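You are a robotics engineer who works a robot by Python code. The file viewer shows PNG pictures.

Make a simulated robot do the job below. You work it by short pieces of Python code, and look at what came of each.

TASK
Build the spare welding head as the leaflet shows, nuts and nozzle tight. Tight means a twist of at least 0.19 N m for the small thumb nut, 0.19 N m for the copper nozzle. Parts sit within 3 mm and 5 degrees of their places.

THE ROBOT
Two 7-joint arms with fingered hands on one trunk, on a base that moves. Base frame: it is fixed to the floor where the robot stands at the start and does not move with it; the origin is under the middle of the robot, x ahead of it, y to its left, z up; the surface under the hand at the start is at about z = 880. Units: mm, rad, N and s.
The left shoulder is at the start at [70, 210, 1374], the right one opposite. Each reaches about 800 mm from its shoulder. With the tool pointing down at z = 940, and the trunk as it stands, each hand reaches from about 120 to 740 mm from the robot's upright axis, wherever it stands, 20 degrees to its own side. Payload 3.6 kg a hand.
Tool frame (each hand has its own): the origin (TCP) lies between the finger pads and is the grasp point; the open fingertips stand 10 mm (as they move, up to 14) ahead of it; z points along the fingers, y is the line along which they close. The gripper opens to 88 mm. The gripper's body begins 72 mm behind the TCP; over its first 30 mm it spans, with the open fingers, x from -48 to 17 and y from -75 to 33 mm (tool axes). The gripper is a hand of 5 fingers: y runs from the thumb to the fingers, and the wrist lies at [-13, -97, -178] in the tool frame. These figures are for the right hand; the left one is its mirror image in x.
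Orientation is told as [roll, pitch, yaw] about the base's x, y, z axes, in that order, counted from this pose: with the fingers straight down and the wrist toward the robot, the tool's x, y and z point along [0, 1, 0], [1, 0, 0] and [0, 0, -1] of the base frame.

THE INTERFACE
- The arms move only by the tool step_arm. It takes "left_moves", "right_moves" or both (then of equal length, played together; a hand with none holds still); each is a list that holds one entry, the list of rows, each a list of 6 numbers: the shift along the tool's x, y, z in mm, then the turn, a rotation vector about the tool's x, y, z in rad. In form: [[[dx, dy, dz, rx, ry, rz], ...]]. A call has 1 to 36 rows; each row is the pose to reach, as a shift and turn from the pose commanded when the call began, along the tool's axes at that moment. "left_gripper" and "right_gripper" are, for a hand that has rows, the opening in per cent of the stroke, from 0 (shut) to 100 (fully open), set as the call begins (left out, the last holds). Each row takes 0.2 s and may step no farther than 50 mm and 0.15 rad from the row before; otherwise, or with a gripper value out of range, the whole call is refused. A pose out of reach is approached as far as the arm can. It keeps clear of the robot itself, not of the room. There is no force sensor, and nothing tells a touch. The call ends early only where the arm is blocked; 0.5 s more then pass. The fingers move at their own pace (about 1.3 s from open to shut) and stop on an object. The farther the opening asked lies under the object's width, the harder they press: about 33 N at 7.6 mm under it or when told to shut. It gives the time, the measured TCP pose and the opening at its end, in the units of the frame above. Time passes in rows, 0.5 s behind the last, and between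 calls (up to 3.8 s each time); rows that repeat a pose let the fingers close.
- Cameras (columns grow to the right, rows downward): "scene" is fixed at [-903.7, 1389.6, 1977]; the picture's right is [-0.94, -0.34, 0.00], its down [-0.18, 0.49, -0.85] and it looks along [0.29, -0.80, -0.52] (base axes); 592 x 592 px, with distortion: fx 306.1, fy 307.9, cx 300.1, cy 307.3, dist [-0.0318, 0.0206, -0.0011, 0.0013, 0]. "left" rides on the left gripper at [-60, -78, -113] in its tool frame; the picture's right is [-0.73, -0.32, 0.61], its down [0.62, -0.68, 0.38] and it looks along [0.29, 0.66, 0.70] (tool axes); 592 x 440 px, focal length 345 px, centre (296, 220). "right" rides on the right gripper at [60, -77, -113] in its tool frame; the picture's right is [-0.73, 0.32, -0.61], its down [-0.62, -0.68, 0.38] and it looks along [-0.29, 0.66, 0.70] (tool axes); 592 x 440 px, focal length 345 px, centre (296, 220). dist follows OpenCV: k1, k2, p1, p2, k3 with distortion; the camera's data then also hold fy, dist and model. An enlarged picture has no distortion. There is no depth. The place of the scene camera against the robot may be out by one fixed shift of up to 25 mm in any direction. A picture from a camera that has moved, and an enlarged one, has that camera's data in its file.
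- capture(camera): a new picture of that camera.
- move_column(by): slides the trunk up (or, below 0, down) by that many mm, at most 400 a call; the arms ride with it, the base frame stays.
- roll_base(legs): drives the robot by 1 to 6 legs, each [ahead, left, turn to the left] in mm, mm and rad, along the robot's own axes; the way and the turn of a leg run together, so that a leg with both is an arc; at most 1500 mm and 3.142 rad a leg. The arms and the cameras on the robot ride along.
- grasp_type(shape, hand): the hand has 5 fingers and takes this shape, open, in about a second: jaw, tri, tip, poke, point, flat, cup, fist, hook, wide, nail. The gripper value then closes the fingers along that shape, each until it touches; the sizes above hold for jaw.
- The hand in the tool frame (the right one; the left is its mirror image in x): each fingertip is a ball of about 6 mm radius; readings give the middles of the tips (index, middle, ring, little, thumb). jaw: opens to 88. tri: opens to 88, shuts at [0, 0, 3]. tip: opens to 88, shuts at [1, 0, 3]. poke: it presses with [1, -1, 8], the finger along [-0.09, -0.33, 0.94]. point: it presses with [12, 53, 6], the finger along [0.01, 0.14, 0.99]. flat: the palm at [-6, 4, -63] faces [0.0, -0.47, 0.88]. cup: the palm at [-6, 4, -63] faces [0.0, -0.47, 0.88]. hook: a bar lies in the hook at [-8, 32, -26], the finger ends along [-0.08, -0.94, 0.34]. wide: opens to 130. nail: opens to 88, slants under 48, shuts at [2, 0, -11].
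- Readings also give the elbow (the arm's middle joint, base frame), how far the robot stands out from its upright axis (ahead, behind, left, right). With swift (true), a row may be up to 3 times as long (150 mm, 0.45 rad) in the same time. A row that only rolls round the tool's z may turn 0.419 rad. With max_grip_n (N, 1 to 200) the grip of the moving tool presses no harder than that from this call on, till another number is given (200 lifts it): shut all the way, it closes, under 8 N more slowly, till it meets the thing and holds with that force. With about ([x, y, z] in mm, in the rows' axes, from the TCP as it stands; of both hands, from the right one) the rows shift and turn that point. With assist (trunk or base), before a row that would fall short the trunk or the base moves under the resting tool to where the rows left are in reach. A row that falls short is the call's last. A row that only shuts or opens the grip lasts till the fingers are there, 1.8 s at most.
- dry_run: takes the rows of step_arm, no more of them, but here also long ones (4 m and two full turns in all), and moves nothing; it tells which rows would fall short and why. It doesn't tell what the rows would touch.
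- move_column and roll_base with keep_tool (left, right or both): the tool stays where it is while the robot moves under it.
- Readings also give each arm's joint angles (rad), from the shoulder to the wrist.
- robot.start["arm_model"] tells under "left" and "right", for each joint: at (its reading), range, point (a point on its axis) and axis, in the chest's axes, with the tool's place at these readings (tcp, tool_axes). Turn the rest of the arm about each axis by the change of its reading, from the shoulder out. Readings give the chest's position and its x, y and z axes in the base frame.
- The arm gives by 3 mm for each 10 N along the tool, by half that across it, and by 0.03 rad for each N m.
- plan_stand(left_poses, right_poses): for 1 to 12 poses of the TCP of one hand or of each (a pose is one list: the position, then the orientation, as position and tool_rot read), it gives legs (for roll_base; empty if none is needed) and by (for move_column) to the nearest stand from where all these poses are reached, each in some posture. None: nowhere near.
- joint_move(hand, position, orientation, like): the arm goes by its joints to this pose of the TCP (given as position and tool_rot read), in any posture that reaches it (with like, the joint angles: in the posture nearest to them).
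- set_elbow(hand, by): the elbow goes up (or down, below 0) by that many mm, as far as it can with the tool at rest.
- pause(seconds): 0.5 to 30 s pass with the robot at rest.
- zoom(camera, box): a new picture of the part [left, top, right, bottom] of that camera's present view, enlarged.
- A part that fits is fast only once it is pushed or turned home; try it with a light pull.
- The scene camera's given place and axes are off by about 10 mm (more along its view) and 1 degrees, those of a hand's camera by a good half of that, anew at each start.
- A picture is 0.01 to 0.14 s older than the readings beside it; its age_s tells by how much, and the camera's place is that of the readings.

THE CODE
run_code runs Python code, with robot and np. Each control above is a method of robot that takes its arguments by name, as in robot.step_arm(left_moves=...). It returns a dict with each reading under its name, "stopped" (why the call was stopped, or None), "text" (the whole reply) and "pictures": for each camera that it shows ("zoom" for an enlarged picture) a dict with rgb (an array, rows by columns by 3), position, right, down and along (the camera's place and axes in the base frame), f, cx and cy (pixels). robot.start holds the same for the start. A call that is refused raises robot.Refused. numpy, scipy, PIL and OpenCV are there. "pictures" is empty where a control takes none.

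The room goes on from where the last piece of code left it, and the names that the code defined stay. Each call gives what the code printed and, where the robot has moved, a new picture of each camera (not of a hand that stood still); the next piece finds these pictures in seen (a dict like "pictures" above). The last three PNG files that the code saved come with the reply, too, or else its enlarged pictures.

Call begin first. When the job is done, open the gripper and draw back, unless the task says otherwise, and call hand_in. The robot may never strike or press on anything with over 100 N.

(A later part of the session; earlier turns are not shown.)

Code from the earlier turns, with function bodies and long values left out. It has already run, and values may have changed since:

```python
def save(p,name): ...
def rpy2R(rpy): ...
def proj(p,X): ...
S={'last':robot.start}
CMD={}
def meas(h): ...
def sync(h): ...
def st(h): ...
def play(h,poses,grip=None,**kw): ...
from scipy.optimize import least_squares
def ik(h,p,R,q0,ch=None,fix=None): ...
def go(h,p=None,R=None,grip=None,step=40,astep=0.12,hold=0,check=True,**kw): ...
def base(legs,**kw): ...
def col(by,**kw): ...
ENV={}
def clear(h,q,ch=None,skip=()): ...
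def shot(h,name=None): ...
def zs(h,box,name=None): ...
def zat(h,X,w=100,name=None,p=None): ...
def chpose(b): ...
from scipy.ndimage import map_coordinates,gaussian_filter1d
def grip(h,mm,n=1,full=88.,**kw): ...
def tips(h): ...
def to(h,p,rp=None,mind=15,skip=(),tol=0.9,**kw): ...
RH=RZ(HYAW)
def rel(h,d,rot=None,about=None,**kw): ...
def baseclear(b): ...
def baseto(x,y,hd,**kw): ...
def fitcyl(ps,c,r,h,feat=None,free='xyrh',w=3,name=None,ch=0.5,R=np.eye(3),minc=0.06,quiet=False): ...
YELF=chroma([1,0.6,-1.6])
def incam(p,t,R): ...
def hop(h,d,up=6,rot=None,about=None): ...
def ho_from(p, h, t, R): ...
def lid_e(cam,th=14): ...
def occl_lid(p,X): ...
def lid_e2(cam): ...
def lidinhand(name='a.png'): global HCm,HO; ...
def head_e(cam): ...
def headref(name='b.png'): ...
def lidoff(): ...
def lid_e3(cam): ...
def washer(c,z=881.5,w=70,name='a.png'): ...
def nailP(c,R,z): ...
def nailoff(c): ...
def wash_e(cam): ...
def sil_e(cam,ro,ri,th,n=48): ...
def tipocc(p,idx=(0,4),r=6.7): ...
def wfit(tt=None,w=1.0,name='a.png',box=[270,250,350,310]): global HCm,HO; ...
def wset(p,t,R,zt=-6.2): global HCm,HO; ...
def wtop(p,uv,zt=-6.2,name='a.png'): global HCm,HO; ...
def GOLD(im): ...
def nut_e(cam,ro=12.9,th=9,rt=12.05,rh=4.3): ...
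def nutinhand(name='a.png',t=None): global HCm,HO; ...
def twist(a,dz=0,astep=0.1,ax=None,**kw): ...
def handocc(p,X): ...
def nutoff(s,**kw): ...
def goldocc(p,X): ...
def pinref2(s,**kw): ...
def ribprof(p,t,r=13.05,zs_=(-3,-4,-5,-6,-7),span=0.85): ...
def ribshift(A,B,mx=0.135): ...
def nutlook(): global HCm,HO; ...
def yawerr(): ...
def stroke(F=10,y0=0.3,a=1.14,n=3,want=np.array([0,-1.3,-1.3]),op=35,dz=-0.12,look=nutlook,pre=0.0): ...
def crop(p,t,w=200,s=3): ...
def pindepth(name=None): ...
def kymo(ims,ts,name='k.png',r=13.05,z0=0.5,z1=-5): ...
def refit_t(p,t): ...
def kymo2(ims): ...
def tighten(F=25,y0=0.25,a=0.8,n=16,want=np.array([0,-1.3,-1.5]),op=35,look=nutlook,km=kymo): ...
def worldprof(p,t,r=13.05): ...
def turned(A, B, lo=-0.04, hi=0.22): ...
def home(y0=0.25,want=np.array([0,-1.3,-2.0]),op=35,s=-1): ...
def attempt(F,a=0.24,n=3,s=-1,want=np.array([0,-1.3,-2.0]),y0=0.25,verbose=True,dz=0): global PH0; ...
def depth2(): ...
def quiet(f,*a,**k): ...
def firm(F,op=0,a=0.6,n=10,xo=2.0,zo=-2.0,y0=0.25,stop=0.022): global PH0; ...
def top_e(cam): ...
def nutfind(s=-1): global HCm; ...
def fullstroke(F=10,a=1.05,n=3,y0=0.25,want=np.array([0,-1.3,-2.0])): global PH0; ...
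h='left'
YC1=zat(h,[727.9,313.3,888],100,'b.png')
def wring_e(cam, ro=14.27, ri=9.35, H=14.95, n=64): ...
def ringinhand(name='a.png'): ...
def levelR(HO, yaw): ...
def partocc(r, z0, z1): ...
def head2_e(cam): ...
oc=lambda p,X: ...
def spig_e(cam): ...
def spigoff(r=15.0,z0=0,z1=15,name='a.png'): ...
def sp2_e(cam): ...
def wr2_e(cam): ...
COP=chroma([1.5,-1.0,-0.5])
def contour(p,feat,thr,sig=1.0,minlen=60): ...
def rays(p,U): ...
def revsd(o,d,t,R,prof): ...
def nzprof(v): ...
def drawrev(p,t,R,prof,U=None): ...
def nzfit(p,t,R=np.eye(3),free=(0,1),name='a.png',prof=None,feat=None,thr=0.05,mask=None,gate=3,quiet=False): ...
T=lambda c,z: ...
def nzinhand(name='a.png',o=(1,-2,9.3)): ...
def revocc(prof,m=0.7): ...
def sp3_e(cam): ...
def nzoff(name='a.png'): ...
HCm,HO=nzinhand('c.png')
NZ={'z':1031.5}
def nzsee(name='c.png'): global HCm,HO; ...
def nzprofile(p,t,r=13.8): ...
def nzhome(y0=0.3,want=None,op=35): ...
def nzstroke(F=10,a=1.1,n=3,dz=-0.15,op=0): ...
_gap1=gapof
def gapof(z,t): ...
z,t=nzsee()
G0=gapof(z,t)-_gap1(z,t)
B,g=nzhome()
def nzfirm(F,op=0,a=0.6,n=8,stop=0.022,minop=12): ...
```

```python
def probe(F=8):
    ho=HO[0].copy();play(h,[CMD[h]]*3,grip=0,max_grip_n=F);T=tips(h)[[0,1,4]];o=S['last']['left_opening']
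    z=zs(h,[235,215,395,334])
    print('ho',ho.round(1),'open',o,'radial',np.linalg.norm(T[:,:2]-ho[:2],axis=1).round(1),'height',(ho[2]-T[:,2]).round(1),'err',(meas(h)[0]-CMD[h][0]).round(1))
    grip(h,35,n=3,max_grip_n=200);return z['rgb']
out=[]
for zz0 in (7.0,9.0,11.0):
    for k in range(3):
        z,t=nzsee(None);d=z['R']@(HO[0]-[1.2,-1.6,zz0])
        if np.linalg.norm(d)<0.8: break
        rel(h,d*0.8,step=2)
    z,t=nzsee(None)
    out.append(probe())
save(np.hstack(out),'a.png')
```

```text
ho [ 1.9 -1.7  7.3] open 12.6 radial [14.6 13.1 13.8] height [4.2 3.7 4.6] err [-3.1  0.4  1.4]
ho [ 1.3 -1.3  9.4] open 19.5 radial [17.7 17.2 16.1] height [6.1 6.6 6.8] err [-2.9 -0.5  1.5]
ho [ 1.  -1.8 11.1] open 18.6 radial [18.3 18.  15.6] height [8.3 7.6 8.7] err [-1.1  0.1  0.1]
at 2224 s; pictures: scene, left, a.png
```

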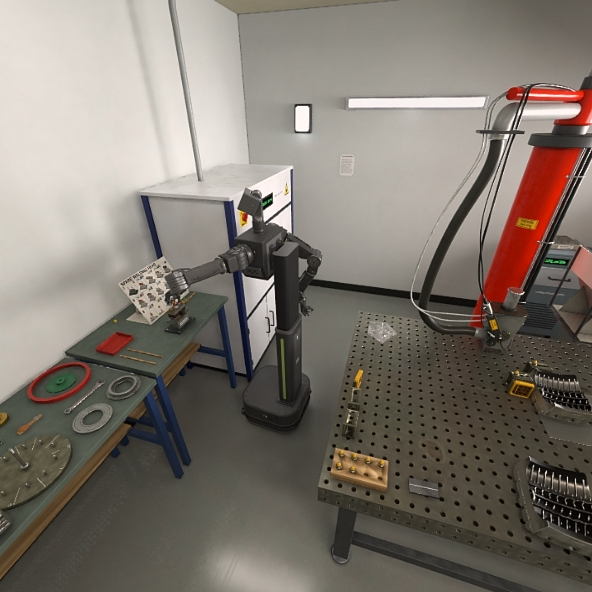

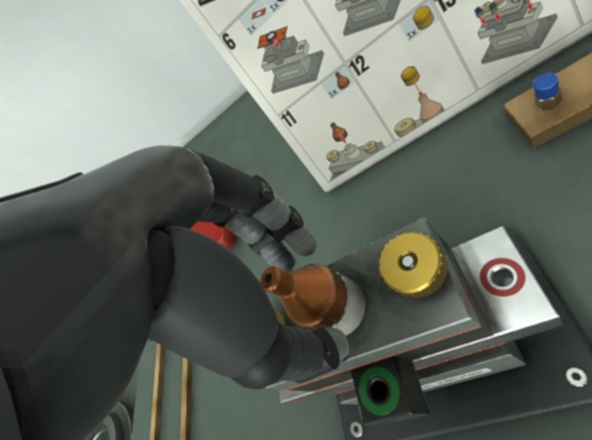

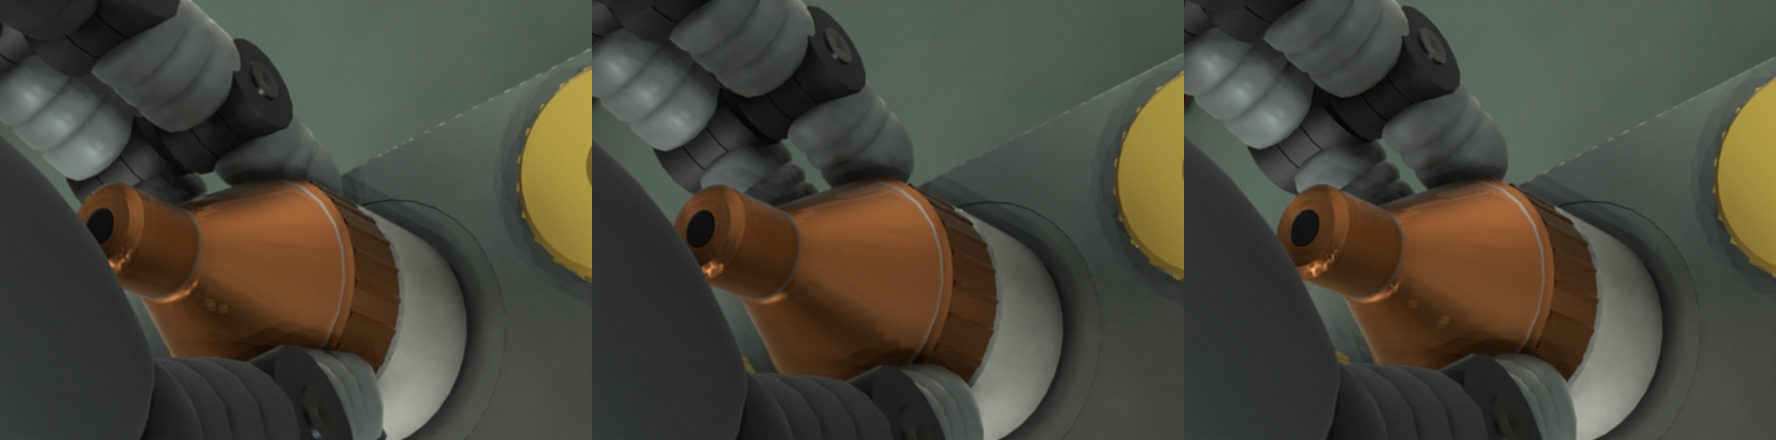

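```python
NWANT=np.array([1.1,-1.6,10.2])
B,g=nzhome();print(turned(NZ['ph'],B),g,HO[0].round(1));NZ['ph']=B
nzfirm(11,a=0.8,n=8)
save(NZ['pic']['rgb'],'a.png')
```

```text
(-0.006, np.float64(0.98)) -0.55 [ 1.4 -1.4 10.4]
start [ 1.4 -1.4 10.4] -0.001
closed 19.1 -0.001 [[-7.7, 13.6, 3.2], [7.9, 15.2, 3.1], [-0.5, -17.8, 2.7]]
   18.6 -0.005 [-2.4  0.7  0.8] [[-7.7, 13.6, 3.2], [7.9, 15.2, 3.1], [-1.2, -17.7, 2.2]]
   18.2 0.002 [-2.1  1.4  0.9] [[-7.7, 13.6, 3.2], [7.9, 13.9, 3.1], [-2.1, -17.6, 2.7]]
   17.4 0.002 [-2.1 -1.1  1.5] [[-7.7, 13.6, 3.2], [7.9, 13.9, 3.1], [-2.1, -17.6, 2.7]]
   17.5 0.002 [-1.2 -0.7  1.7] [[-7.2, 12.8, 2.6], [8.2, 16.1, 3.6], [-1.7, -17.4, 2.7]]
   17.1 0.005 [-1.5 -0.5  2. ] [[-7.2, 12.8, 2.6], [8.2, 16.1, 3.6], [-3.3, -17.0, 3.1]]
   17.9 -0.001 [-1.8 -2.9  0.8] [[-7.2, 12.8, 2.6], [7.2, 15.5, 4.0], [-4.2, -17.0, 3.2]]
   17.9 -0.001 [-2.9 -2.7  2.1] [[-7.7, 13.3, 3.0], [5.7, 15.8, 3.3], [-4.2, -15.7, 3.8]]
   16.7 0.0 [-4.6 -1.1  7.7] [[-6.7, 11.1, 3.3], [7.4, 13.8, 2.7], [2.1, -10.4, 1.3]]
F 11 turned 0.01 0.98 gap -0.43
at 2239 s; pictures: scene, g.png, c.png, a.png
```

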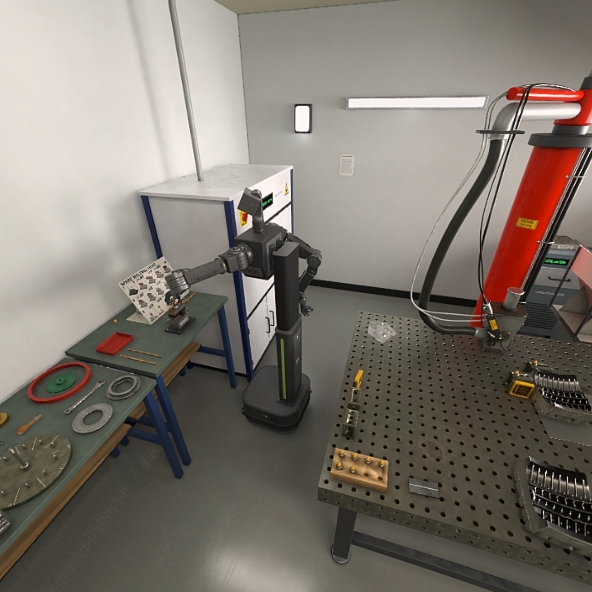

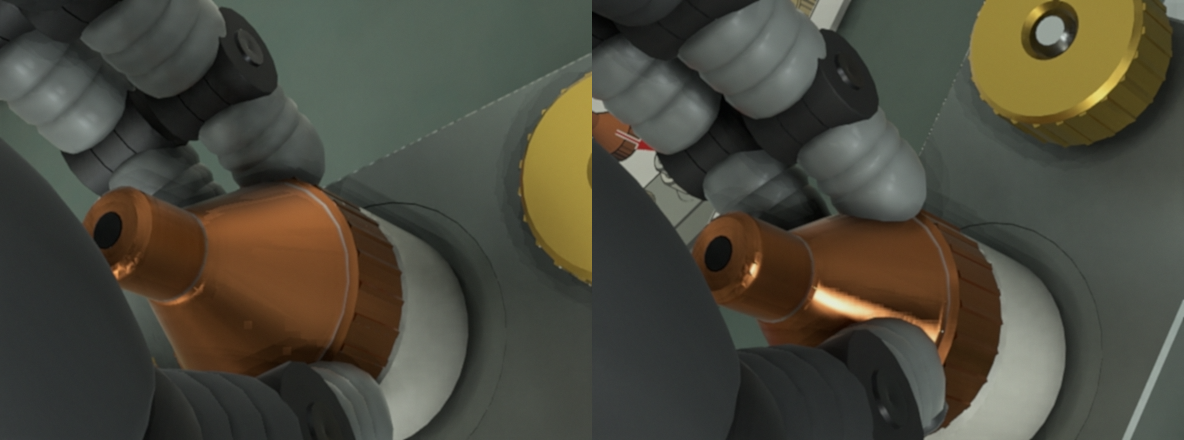

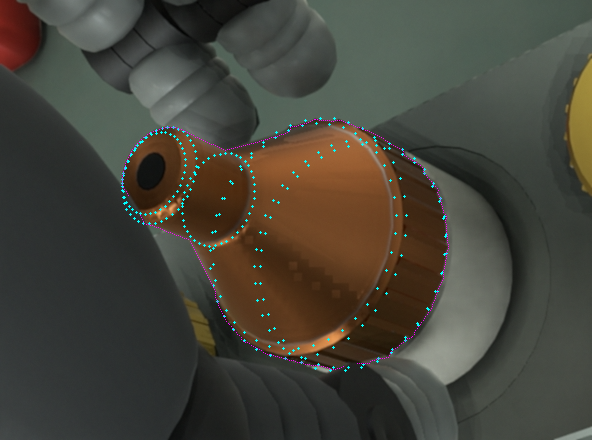

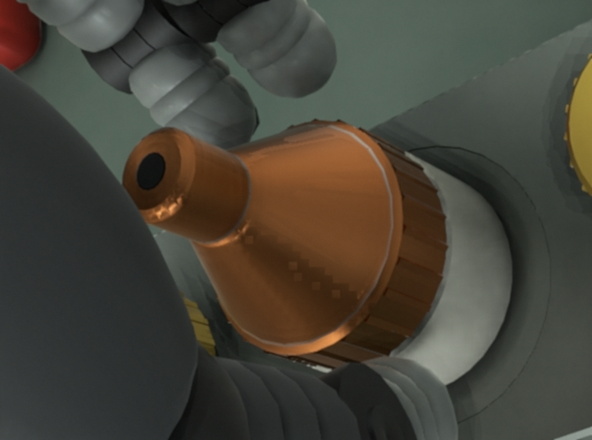

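```python
def nztest(F,op,a=0.36,n=6,dz=-0.6,zo=9.3,xo=1.1,idle=False):
    global NWANT
    NWANT=np.array([xo,-1.6,zo]);B,g=quiet(nzhome);r=turned(NZ['ph'],B);NZ['ph']=B
    ax=CMD[h][0]+CMD[h][1]@HO[0];print('start',HO[0].round(1),'moved',r[0],float(r[1]),'gap',g,'yawerr',yawerr())
    if not idle: play(h,[CMD[h]]*3,grip=op/0.88,max_grip_n=F);print('closed',S['last']['left_opening'],yawerr(),(meas(h)[0]-CMD[h][0]).round(1),tips(h)[[0,1,4]].tolist())
    e0=(meas(h)[0]-CMD[h][0])[2];ye=[]
    for i in range(n):
        twist(-a/n,ax=ax,astep=0.1,dz=dz/n);T=tips(h);o=S['last']['left_opening'];e=meas(h)[0]-CMD[h][0];ye.append(yawerr())
        if not idle: print('  ',o,yawerr(),e.round(1),T[[0,1,4]].tolist())
        if not idle and (T[4,0]>4.2 or e[2]-e0>3): break
    if idle: print('idle',ye);return ye
    zs(h,[235,215,395,334],'g.png')
    y1=yawerr();grip(h,35,n=3,max_grip_n=200);print('released',y1,'->',yawerr())
    B,g=quiet(nzhome);r=turned(NZ['ph'],B);NZ['ph']=B
    print('F',F,'turned',r[0],float(r[1]),'gap',g);return ye
ID=nztest(0,0,idle=True)
ye=nztest(16,12)
```

```text
start [ 0.7 -1.1  9.9] moved 0.002 0.99 gap -0.41 yawerr -0.001
idle [-0.003, -0.003, -0.002, -0.005, -0.004, -0.005]
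start [ 1.4 -1.5  9.2] moved 0.0 0.98 gap -0.45 yawerr -0.006
closed 20.2 -0.006 [-3.2 -0.3  2.6] [[-7.6, 14.5, 3.3], [8.2, 15.0, 1.8], [-0.3, -16.5, 2.2]]
   19.8 -0.004 [-2.8  0.2  2.7] [[-6.5, 14.1, 2.7], [8.2, 15.0, 1.8], [-1.3, -17.0, 1.5]]
   19.8 -0.0 [-2.5 -0.   1.8] [[-6.3, 14.9, 2.8], [8.2, 15.0, 1.8], [-1.7, -17.1, 2.2]]
   19.8 -0.0 [-2.7  0.2  1.8] [[-6.3, 14.9, 2.8], [8.2, 15.0, 1.8], [-1.7, -17.1, 2.2]]
   20.0 0.003 [-2.6  0.2  1.9] [[-6.3, 14.9, 2.8], [8.2, 15.0, 1.8], [-1.7, -17.1, 2.2]]
   19.9 0.003 [-2.3 -1.   2.1] [[-6.3, 14.9, 2.8], [8.2, 15.0, 1.8], [-1.7, -17.1, 2.2]]
   20.0 0.005 [-2.3 -1.4  0.7] [[-7.5, 14.4, 4.0], [8.4, 15.3, 2.6], [-1.4, -15.9, 2.6]]
released 0.005 -> 0.001
F 16 turned 0.006 0.98 gap -0.55
at 2259 s; pictures: scene, g.png, c.png
```

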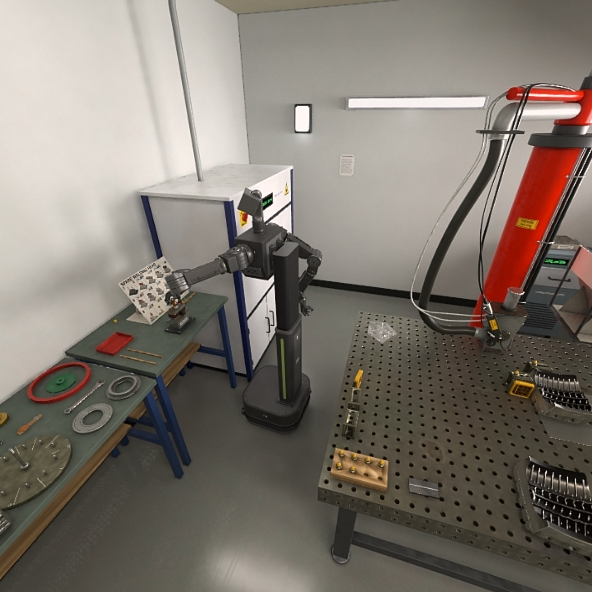

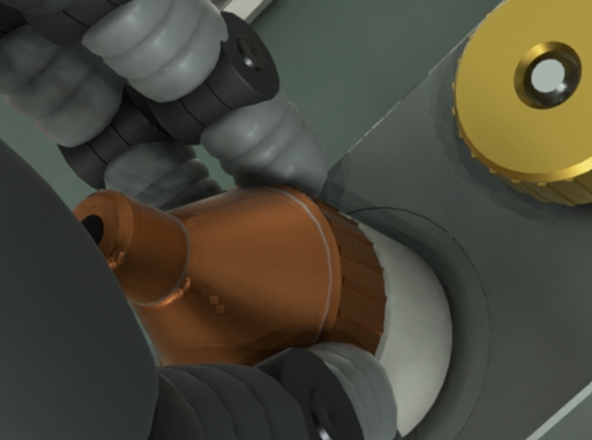

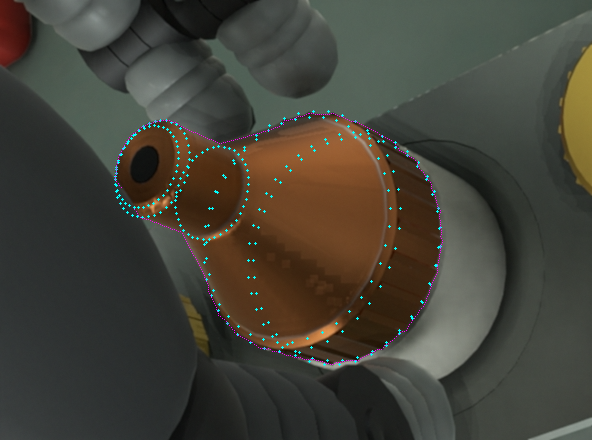

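```python
ye=nztest(22,12,a=0.48,n=8,dz=-0.8)
```

```text
start [ 0.9 -1.5  9.4] moved 0.0 0.99 gap -0.49 yawerr -0.003
closed 20.2 -0.003 [-5.   0.1  0.6] [[-7.3, 15.9, 3.0], [8.1, 16.2, 1.4], [0.2, -16.0, 2.6]]
   19.8 -0.001 [-4.9  0.1  0.8] [[-7.1, 15.3, 2.6], [8.4, 14.8, 1.9], [-1.0, -16.0, 1.8]]
   19.8 -0.003 [-4.6  0.6  0.8] [[-7.1, 15.3, 2.6], [8.4, 14.8, 1.9], [-1.7, -16.6, 1.7]]
   19.8 0.001 [-4.6  0.9  0.8] [[-6.3, 16.1, 2.4], [9.0, 13.3, 1.4], [-1.7, -16.6, 1.7]]
   19.8 0.007 [-4.5  1.6  1.7] [[-6.3, 16.1, 2.4], [7.7, 14.1, 1.9], [-1.7, -16.6, 1.7]]
   19.7 0.011 [-4.2 -0.8  1.7] [[-6.2, 14.8, 3.4], [8.6, 14.8, 2.5], [-1.7, -16.6, 1.7]]
   19.7 0.003 [-4.2 -1.3  2.3] [[-6.6, 14.1, 1.5], [8.5, 15.6, 2.3], [0.1, -16.1, 2.4]]
   18.9 0.003 [-4.2 -3.4  0.8] [[-8.6, 13.2, 1.4], [8.5, 15.6, 2.3], [0.1, -16.1, 2.4]]
   18.8 0.011 [-4.2 -3.3  0.9] [[-8.6, 13.2, 1.4], [8.5, 15.6, 2.3], [-0.7, -15.6, 1.7]]
released 0.011 -> 0.002
F 22 turned 0.008 0.97 gap -0.55
at 2274 s; pictures: scene, g.png, c.png
```

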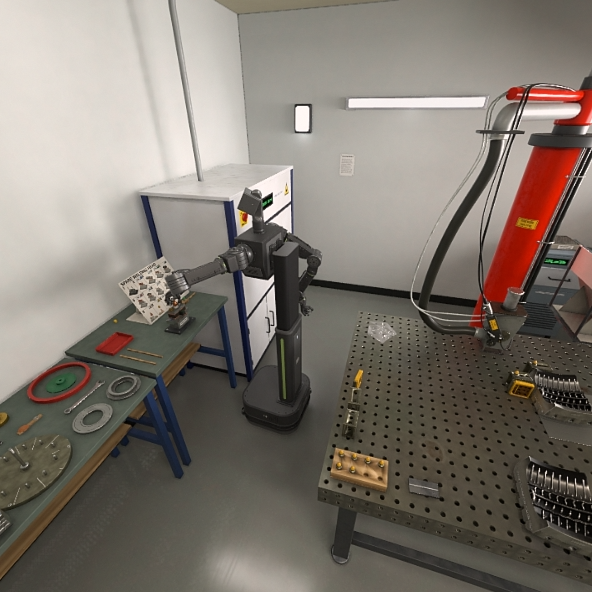

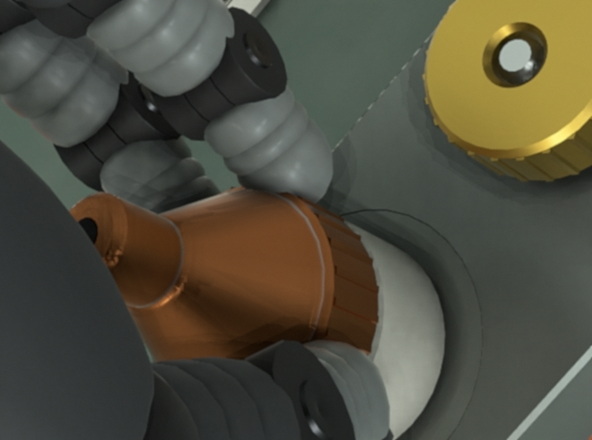

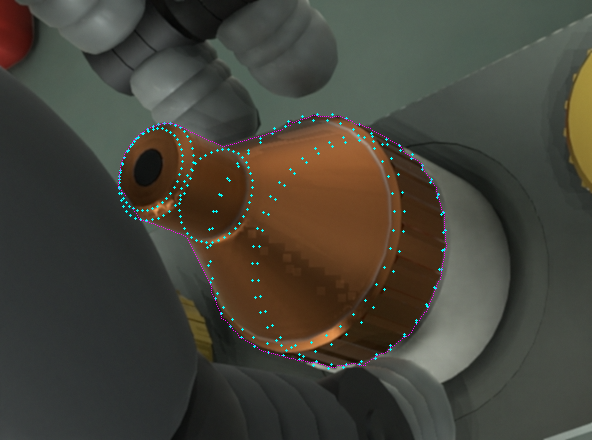

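```python
grip(h,40,n=2,max_grip_n=200)
rel(h,[0,0,30],step=6);rel(h,[0,0,50],step=15);sync(h);st(h)
ENV['nozzle']=(np.array([317.3,197.2,1050.]),RH,np.array([11.,11.,18.]))
to(h,[300,200,1118],[0,0,-0.3],tol=None,mind=None)
p=shot(h)
FR1=zat(h,[465,0,905],130,'a.png')
HD1=zat(h,[317.3,197.2,1035],150,'b.png')
```

```text
left t 2277.7 pos [ 319.3  198.1 1117.3] rpy [-0.002, 0.0, 0.295] open 39.2 err [0. 0. 0.] q [1.573, 1.131, -1.803, 2.122, 0.792, -1.25, 1.473]
left t 2279.1 pos [ 301.   199.8 1116.3] rpy [-0.002, -0.004, -0.3] open 39.2 err [ 1.  -0.2 -1.7] q [1.581, 1.306, -1.812, 2.115, 1.033, -0.836, 0.721]
at 2279 s; pictures: scene, left, a.png, b.png
```

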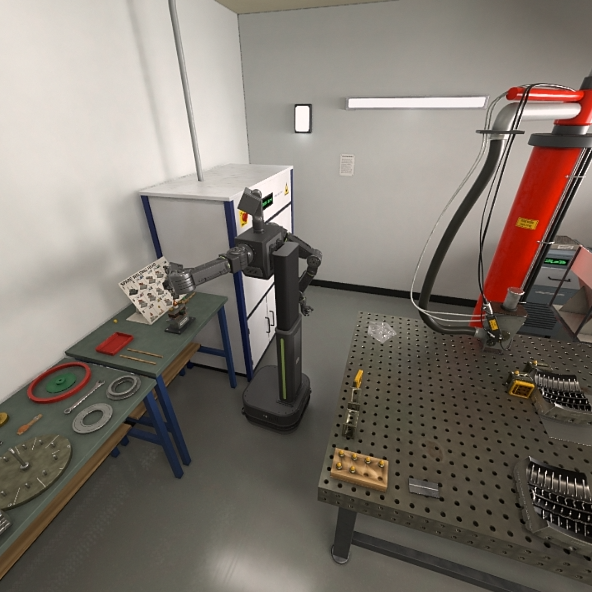

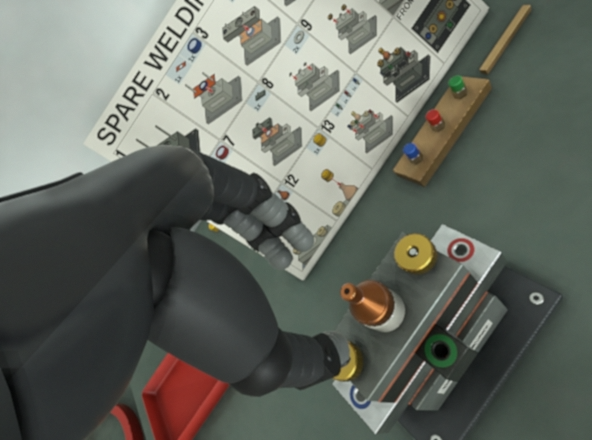

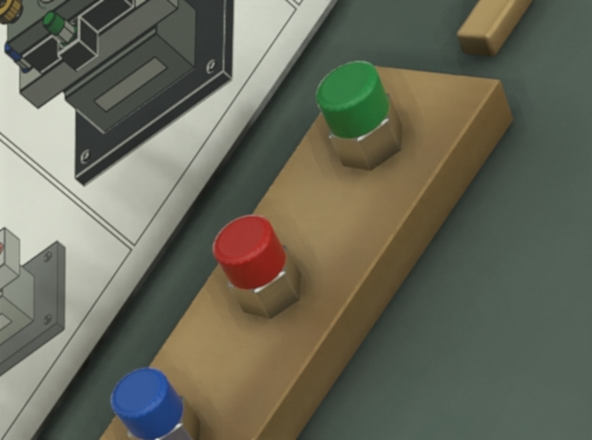

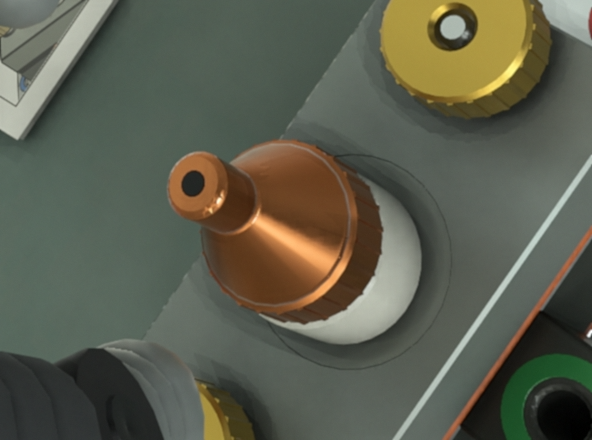

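```python
a=zs(h,[325,75,425,165],'a.png');b=zs(h,[360,30,455,110],'b.png');c=zs(h,[400,0,495,70],'c.png')
```

```text
at 2279 s; pictures: a.png, b.png, c.png
```

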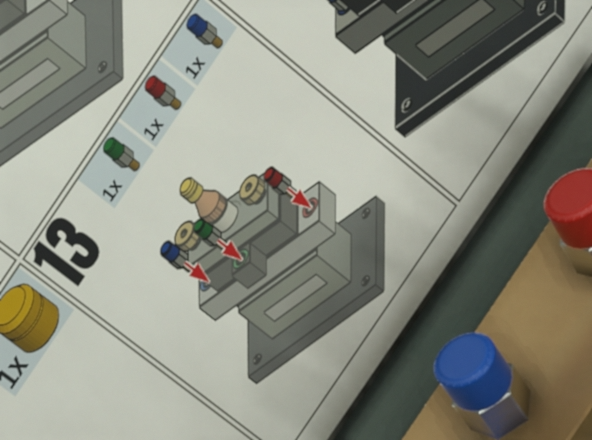

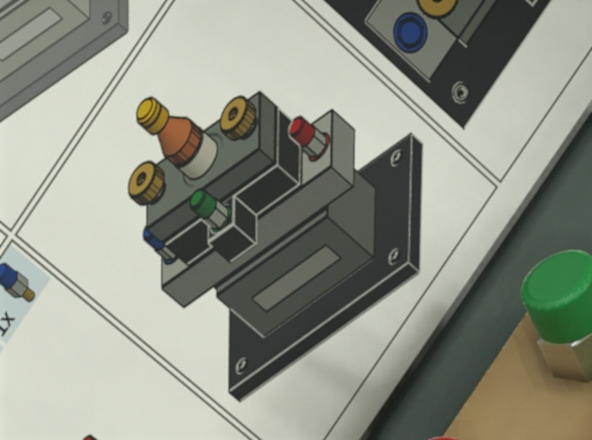

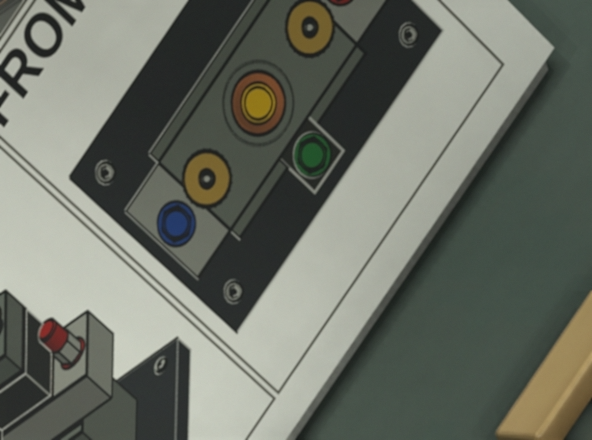

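```python
YC=np.array([727.9,313.7,880])
for b in [(80,215,-0.25,-70),(80,215,0,-70),(110,215,-0.1,-70)]:
    print(b,baseclear(b).min().round())
    for yw in (-1.3,-1.0,-0.7):
        out=[]
        for z_ in (890,1000):
            q,e=ik(h,np.r_[YC[:2],z_],rpy2R([0,0,yw]),np.array([1.25,0.7,-1.8,1.3,1.8,-0.6,-0.6]),ch=chpose(b))
            cl=clear(h,q,ch=chpose(b),skip=('table','clutter'));k=sorted(cl,key=lambda k:cl[k][0])[:2]
            out.append((round(float(e),1),q.round(2).tolist(),[(k_,cl[k_]) for k_ in k]))
        print('  ',yw,out)
```

```text
(80, 215, -0.25, -70) 80.0
   -1.3 [(0.0, [1.1, 0.66, -1.5, 0.85, 2.1, -0.81, -1.23], [('wall', (27, 5)), ('gus1', (91, 4))]), (0.0, [1.33, 0.83, -1.6, 1.16, 2.04, -0.88, -0.96], [('wall', (27, 5)), ('leaf', (85, 11))])]
   -1.0 [(0.0, [1.15, 0.75, -1.67, 1.08, 1.94, -0.53, -0.72], [('wall', (22, 5)), ('leaf', (74, 11))]), (0.0, [1.41, 0.89, -1.74, 1.34, 1.83, -0.66, -0.46], [('wall', (22, 5)), ('leaf', (58, 11))])]
   -0.7 [(0.0, [1.2, 0.78, -1.78, 1.23, 1.38, -0.41, 0.11], [('wall', (21, 5)), ('leaf', (46, 11))]), (0.0, [1.41, 0.92, -1.75, 1.48, 1.38, -0.62, 0.2], [('wall', (21, 5)), ('leaf', (28, 11))])]
(80, 215, 0, -70) 60.0
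   -1.3 [(9.7, [1.17, 0.07, -1.55, 0.19, 2.2, -0.98, -1.51], [('wall', (34, 5)), ('gus1', (88, 4))]), (0.0, [1.34, 0.33, -1.55, 0.72, 2.06, -1.02, -1.13], [('wall', (27, 5)), ('leaf', (85, 11))])]
   -1.0 [(0.0, [1.15, 0.26, -1.58, 0.6, 2.0, -0.71, -0.98], [('wall', (22, 5)), ('leaf', (74, 11))]), (0.0, [1.39, 0.44, -1.68, 1.0, 1.91, -0.76, -0.63], [('wall', (22, 5)), ('leaf', (58, 11))])]
   -0.7 [(0.0, [1.24, 0.34, -1.82, 0.87, 1.74, -0.46, -0.27], [('wall', (21, 5)), ('leaf', (46, 11))]), (0.0, [1.46, 0.48, -1.83, 1.17, 1.61, -0.6, -0.01], [('wall', (21, 5)), ('leaf', (28, 11))])]
(110, 215, -0.1, -70) 69.0
   -1.3 [(0.0, [1.13, 0.5, -1.55, 0.86, 2.04, -0.81, -1.18], [('wall', (27, 5)), ('gus1', (91, 4))]), (0.0, [1.35, 0.65, -1.62, 1.17, 1.99, -0.87, -0.91], [('wall', (27, 5)), ('leaf', (85, 11))])]
   -1.0 [(0.0, [1.19, 0.59, -1.72, 1.08, 1.87, -0.53, -0.65], [('wall', (22, 5)), ('leaf', (74, 11))]), (0.0, [1.43, 0.71, -1.76, 1.34, 1.78, -0.65, -0.4], [('wall', (22, 5)), ('leaf', (58, 11))])]
   -0.7 [(0.0, [1.19, 0.62, -1.74, 1.23, 1.29, -0.46, 0.15], [('wall', (21, 5)), ('leaf', (46, 11))]), (0.0, [1.41, 0.75, -1.73, 1.48, 1.32, -0.65, 0.25], [('wall', (21, 5)), ('leaf', (28, 11))])]
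at 2279 s; pictures: none, as the robot has not moved
```

```python
to(h,[312,292,1118],[0,0,-0.6],tol=None,grip=34/0.88)
baseto(80,215,-0.25);st(h);st('right')
col(-50);st(h)
to(h,[700,345,1000],[0,0,-1.15],tol=None)
to(h,[726,318,940],[0,0,-1.15],tol=None,step=20)
YC2=zat(h,YC+[0,0,7],100,'b.png')
x=fitcyl([YC2],YC,9.1,13.5,YELF,free='xyrh',w=4,name='a.png')
```

```text
left t 2280.5 pos [ 311.9  293.1 1116.5] rpy [0.003, -0.003, -0.597] open 33.0 err [-0.1  1.1 -1.5] q [1.569, 1.414, -1.778, 1.801, 1.702, -0.738, -0.3]
base [85.1, 214.2, -0.251] [85.6, 215.9, 1360.4]
left t 2284.0 pos [ 652.6  443.7 1115.8] rpy [0.002, -0.001, -0.845] open 33.1 err [0. 0. 0.] q [1.569, 1.414, -1.777, 1.803, 1.7, -0.738, -0.297]
right t 2284.0 pos [-145.7  -55.2  751.6] rpy [-0.217, 0.998, -0.241] open 17.1 err [0. 0. 0.] q [-1.087, 0.239, 0.014, 1.592, 0.017, -0.857, 0.002]
chest [86.9, 215.2, 1312.7]
left t 2285.3 pos [ 654.   444.1 1068. ] rpy [0.002, -0.001, -0.845] open 33.1 err [0. 0. 0.] q [1.56, 1.415, -1.768, 1.803, 1.698, -0.738, -0.297]
left t 2286.8 pos [700.  344.6 997.7] rpy [-0.003, -0.005, -1.151] open 33.1 err [ 0.  -0.4 -2.3] q [1.367, 1.012, -1.707, 1.443, 1.929, -0.698, -0.705]
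left t 2288.4 pos [725.1 316.9 938.3] rpy [-0.005, -0.003, -1.151] open 33.1 err [-0.9 -1.1 -1.7] q [1.258, 0.824, -1.703, 1.185, 2.028, -0.641, -0.853]
cyl [728.64 313.89 880.  ] r 9.31 h 12.74 tilt [0. 0.] med 0.004 [64]
at 2288 s; pictures: scene, right, left, b.png, a.png
```

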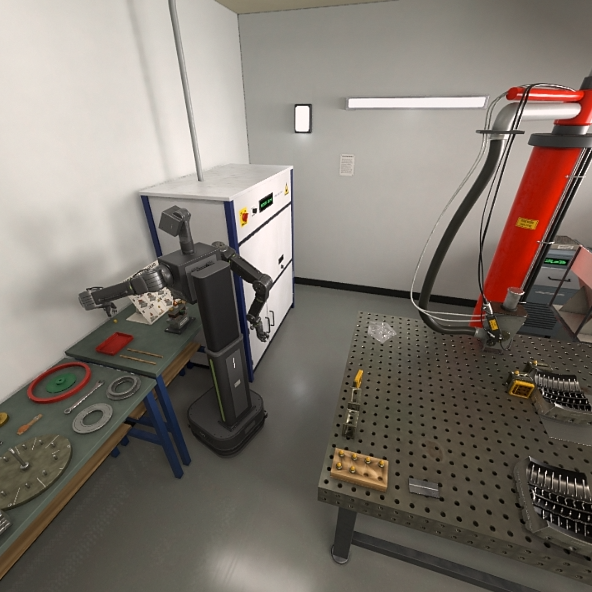

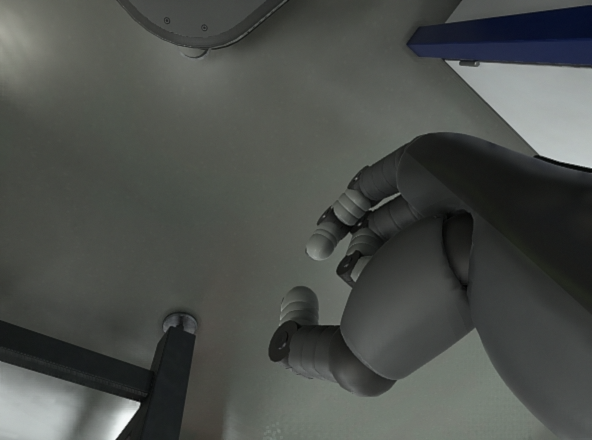

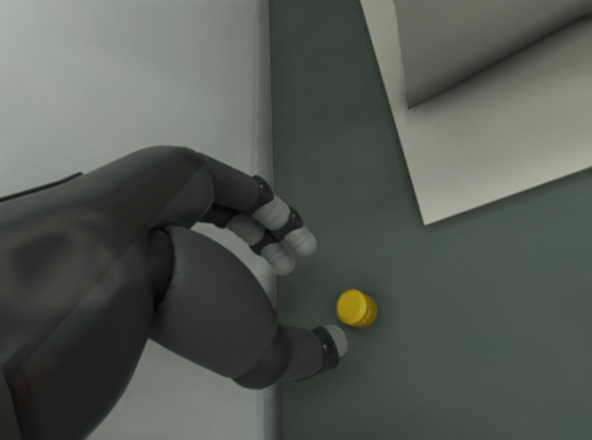

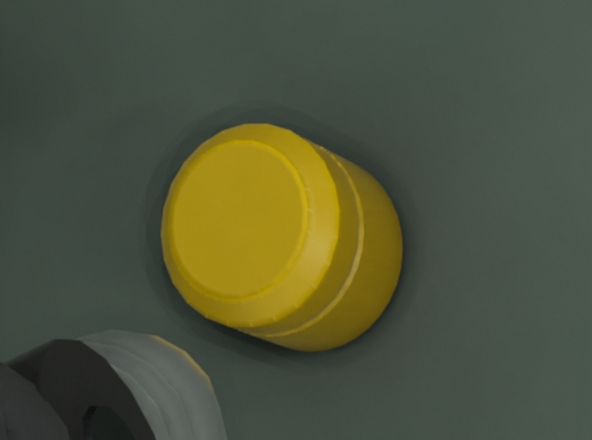

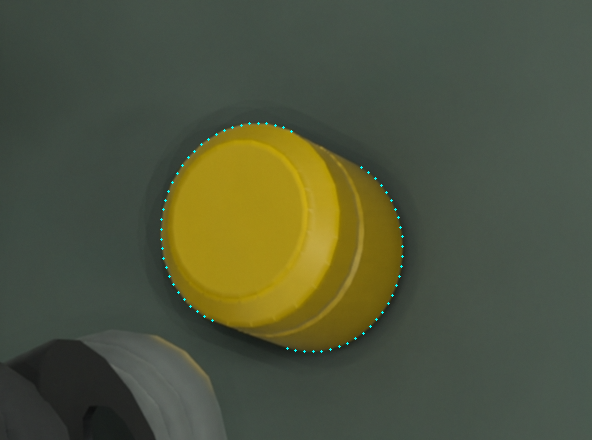

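```python
F_=YELF(YC2['rgb'].astype(float));print(F_[20,500],F_[220,240],F_[260,385])
def capprof(v): return [(v[0]-0.4,0),(v[0],0.4),(v[0],v[1]),(v[2],v[3])]
U1_=contour(YC1,YELF,0.25);U2_=contour(YC2,YELF,0.25)
def f(x):
    return np.r_[revsd(YC1['position'],rays(YC1,U1_),np.r_[x[:2],880],np.eye(3),capprof(x[4:]))[0],revsd(YC2['position'],rays(YC2,U2_),np.r_[x[2:4],880],np.eye(3),capprof(x[4:]))[0],0.05*(x[4:]-[9.25,12.4,7.2,14.6])]
x=np.array([728,314,728.6,313.9,9.25,12.4,7.2,14.6])
for fs in (1,0.3,0.1): x=least_squares(f,x,loss='cauchy',f_scale=fs).x
print(x.round(2),np.median(abs(f(x))));CAPP=capprof(x[4:]);YC=np.r_[x[2:4],880]
save(drawrev(YC2,YC,np.eye(3),CAPP,U2_),'b.png')
def capfit(z,t,R=np.eye(3),free=(0,1),**kw): return nzfit(z,t,R,free=free,prof=CAPP,feat=YELF,thr=0.25,**kw)
Rt=rpy2R([0,0,-1.15]);WANT=np.array([0.7,-1.2,10.3])
T=lambda c,up:np.array(c)+[0,0,up]-Rt@WANT
to(h,T(YC,18),Rt,mind=None,step=10,tol=None)
z=zat(h,YC+[0,0,7],140);c,_=capfit(z,YC,name=None)
to(h,T(c,5),Rt,mind=None,step=6,tol=0.8)
go(h,T(c,0),Rt,step=3);st(h)
for k in range(3):
    z=zat(h,YC+[0,0,7],140);c2,_=capfit(z,c,name='a.png',quiet=True);c3,_=capfit(z,c2,free=(0,1,2),name=None,quiet=True)
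    o=(ho_from(z,h,c3,np.eye(3))[0]+ho_from(z,h,c2,np.eye(3))[0])/2;print('in tool',o.round(2));d=Rt@(o-WANT)
    if np.linalg.norm(d[:2])<0.9 and abs(d[2])<1: break
    hop(h,d*0.7,up=3)
```

```text
0.005426356589147261 0.6044568245125348 0.5952941176470589
[727.89 314.01 728.48 313.97   9.02  12.89   7.17  14.8 ] 0.024426863097218615
left t 2289.6 pos [727.3 312.1 906.3] rpy [-0.005, -0.003, -1.149] open 33.1 err [-1.029 -0.492 -2.   ] q [1.178, 0.759, -1.658, 1.077, 2.056, -0.628, -0.935]
rev [728.05 314.44 880.  ] tilt [0. 0.] med 0.04 276 276
left t 2291.9 pos [728.7 311.5 894.6] rpy [-0.005, 0.006, -1.152] open 33.1 err [ 0.8   -1.561 -0.7  ] q [1.15, 0.733, -1.642, 1.031, 2.059, -0.634, -0.963]
left t 2292.7 pos [728.4 312.5 890.9] rpy [-0.005, 0.004, -1.152] open 33.1 err [ 0.5   -0.561  0.6  ] q [1.138, 0.726, -1.635, 1.016, 2.063, -0.632, -0.979]
in tool [ 0.78 -0.4  10.73]
at 2293 s; pictures: scene, left, b.png, a.png
```

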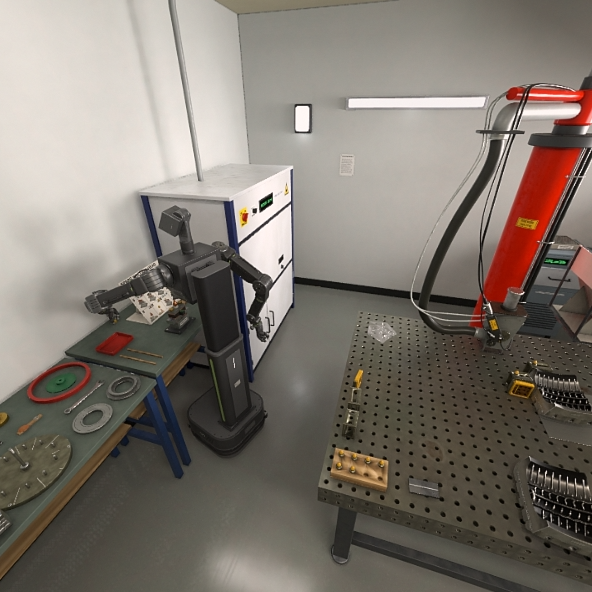

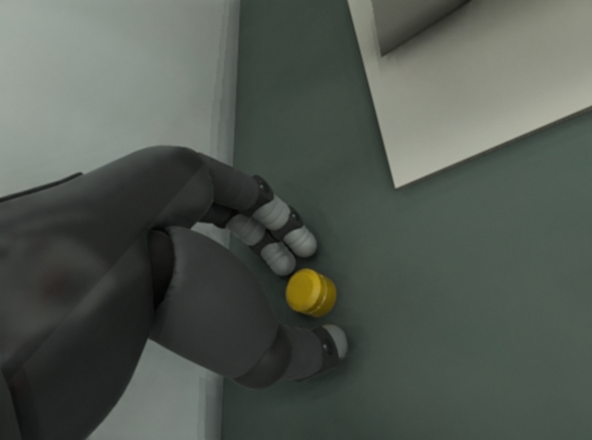

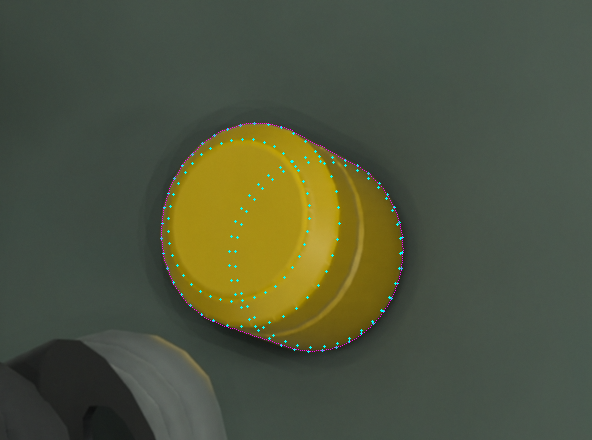

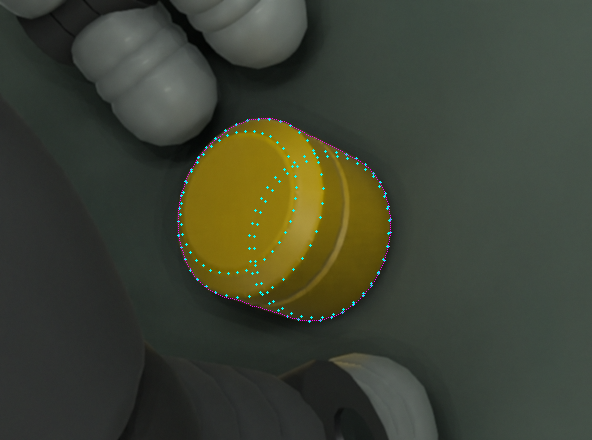

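```python
play(h,[CMD[h]]*4,grip=0,max_grip_n=8);st(h);print(tips(h).tolist())
rel(h,[0,0,25],step=6);st(h)
def capinhand(name='a.png',o=(0.7,-1.5,10.5)):
    P_,R_=meas(h);z=zs(h,[255,245,375,334]);t,R=capfit(z,P_+R_@o,np.eye(3),free=(0,1,2,3,4),name=name)
    ho=ho_from(z,h,t,R);print('in tool',ho[0].round(2),ho[1][:2,2].round(3));save(z['rgb'],'r.png');return incam(z,t,R),ho
HCm,HO=capinhand()
```

```text
left t 2294.3 pos [728.2 312.6 890.6] rpy [-0.005, 0.006, -1.152] open 9.5 err [ 0.3   -0.461  0.3  ] q [1.136, 0.726, -1.634, 1.016, 2.063, -0.632, -0.979]
[[-8.2, 9.7, 4.4], [7.6, 9.6, 2.4], [20.7, -5.2, -49.0], [29.8, -7.2, -54.0], [-1.1, -12.8, 1.6]]
left t 2295.8 pos [729.  312.5 914.5] rpy [-0.005, 0.006, -1.152] open 8.4 err [ 1.1   -0.561 -0.8  ] q [1.213, 0.766, -1.695, 1.096, 2.056, -0.632, -0.911]
rev [729.37 314.01 903.98] tilt [-0.022 -0.049] med 0.018 236 336
in tool [ 1.3  -0.38 10.67] [-0.045  0.03 ]
at 2296 s; pictures: scene, left, a.png, r.png
```

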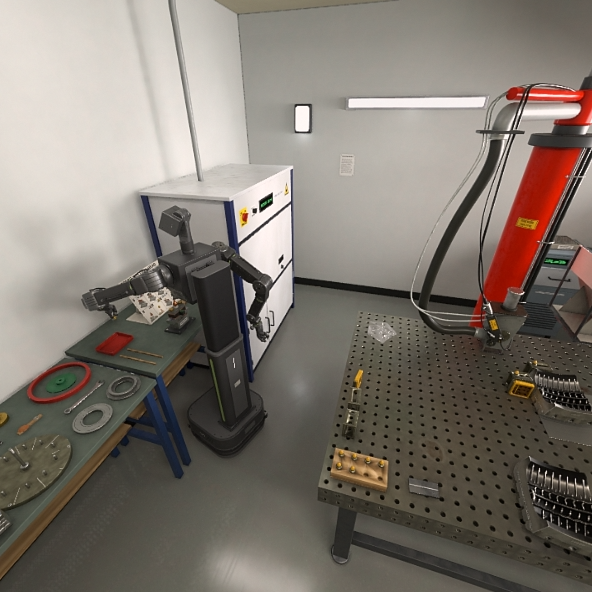

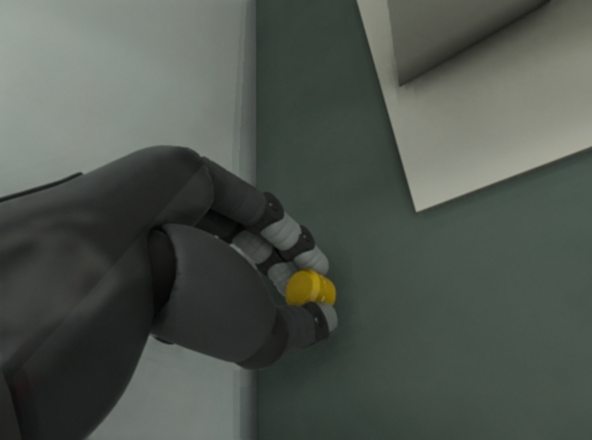

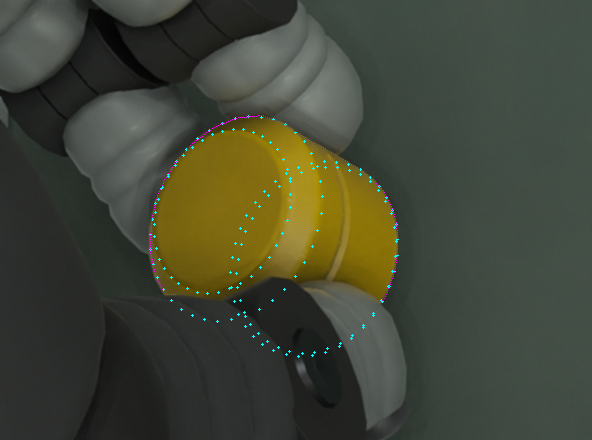

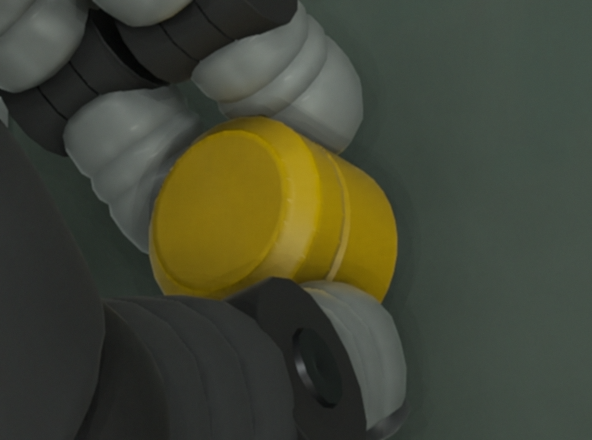

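```python
to(h,[700,345,1000],[0,0,-1.15],tol=None,step=20,mind=None)
to(h,[650,445,1075],[0,0,-0.85],tol=None,step=25)
col(48);st(h)
base([[0.,0.,0.25]]);st(h)
baseto(-180,-70,0);st(h)
HCm,HO=capinhand()
```

```text
left t 2297.4 pos [700.7 345.6 999.9] rpy [-0.003, 0.006, -1.152] open 8.4 err [ 0.7  0.6 -0.1] q [1.405, 1.009, -1.749, 1.442, 1.946, -0.698, -0.705]
left t 2299.1 pos [ 651.1  443.7 1074.8] rpy [-0.002, 0.004, -0.845] open 8.5 err [ 1.1 -1.3 -0.2] q [1.564, 1.426, -1.742, 1.817, 1.702, -0.775, -0.29]
chest [86.2, 215.5, 1359.1]
left t 2300.3 pos [ 649.2  445.6 1123.9] rpy [-0.003, 0.006, -0.845] open 8.8 err [0. 0. 0.] q [1.595, 1.424, -1.778, 1.815, 1.703, -0.77, -0.288]
base [84.4, 213.4, 0.003] [84.8, 216.8, 1358.8]
left t 2301.4 pos [ 574.8  579.4 1124.2] rpy [-0.004, 0.004, -0.592] open 8.8 err [0. 0. 0.] q [1.595, 1.424, -1.778, 1.815, 1.705, -0.77, -0.288]
base [-179.3, -70.8, 0.006] [-178.7, -70.8, 1358.9]
left t 2304.4 pos [ 310.   293.6 1123.4] rpy [-0.003, 0.006, -0.59] open 8.9 err [0. 0. 0.] q [1.597, 1.424, -1.778, 1.815, 1.703, -0.771, -0.286]
rev [ 309.75  296.31 1113.11] tilt [ 0.011 -0.   ] med 0.034 241 346
in tool [ 1.98 -0.06 10.85] [0.003 0.003]
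at 2304 s; pictures: scene, right, left, a.png, r.png
```

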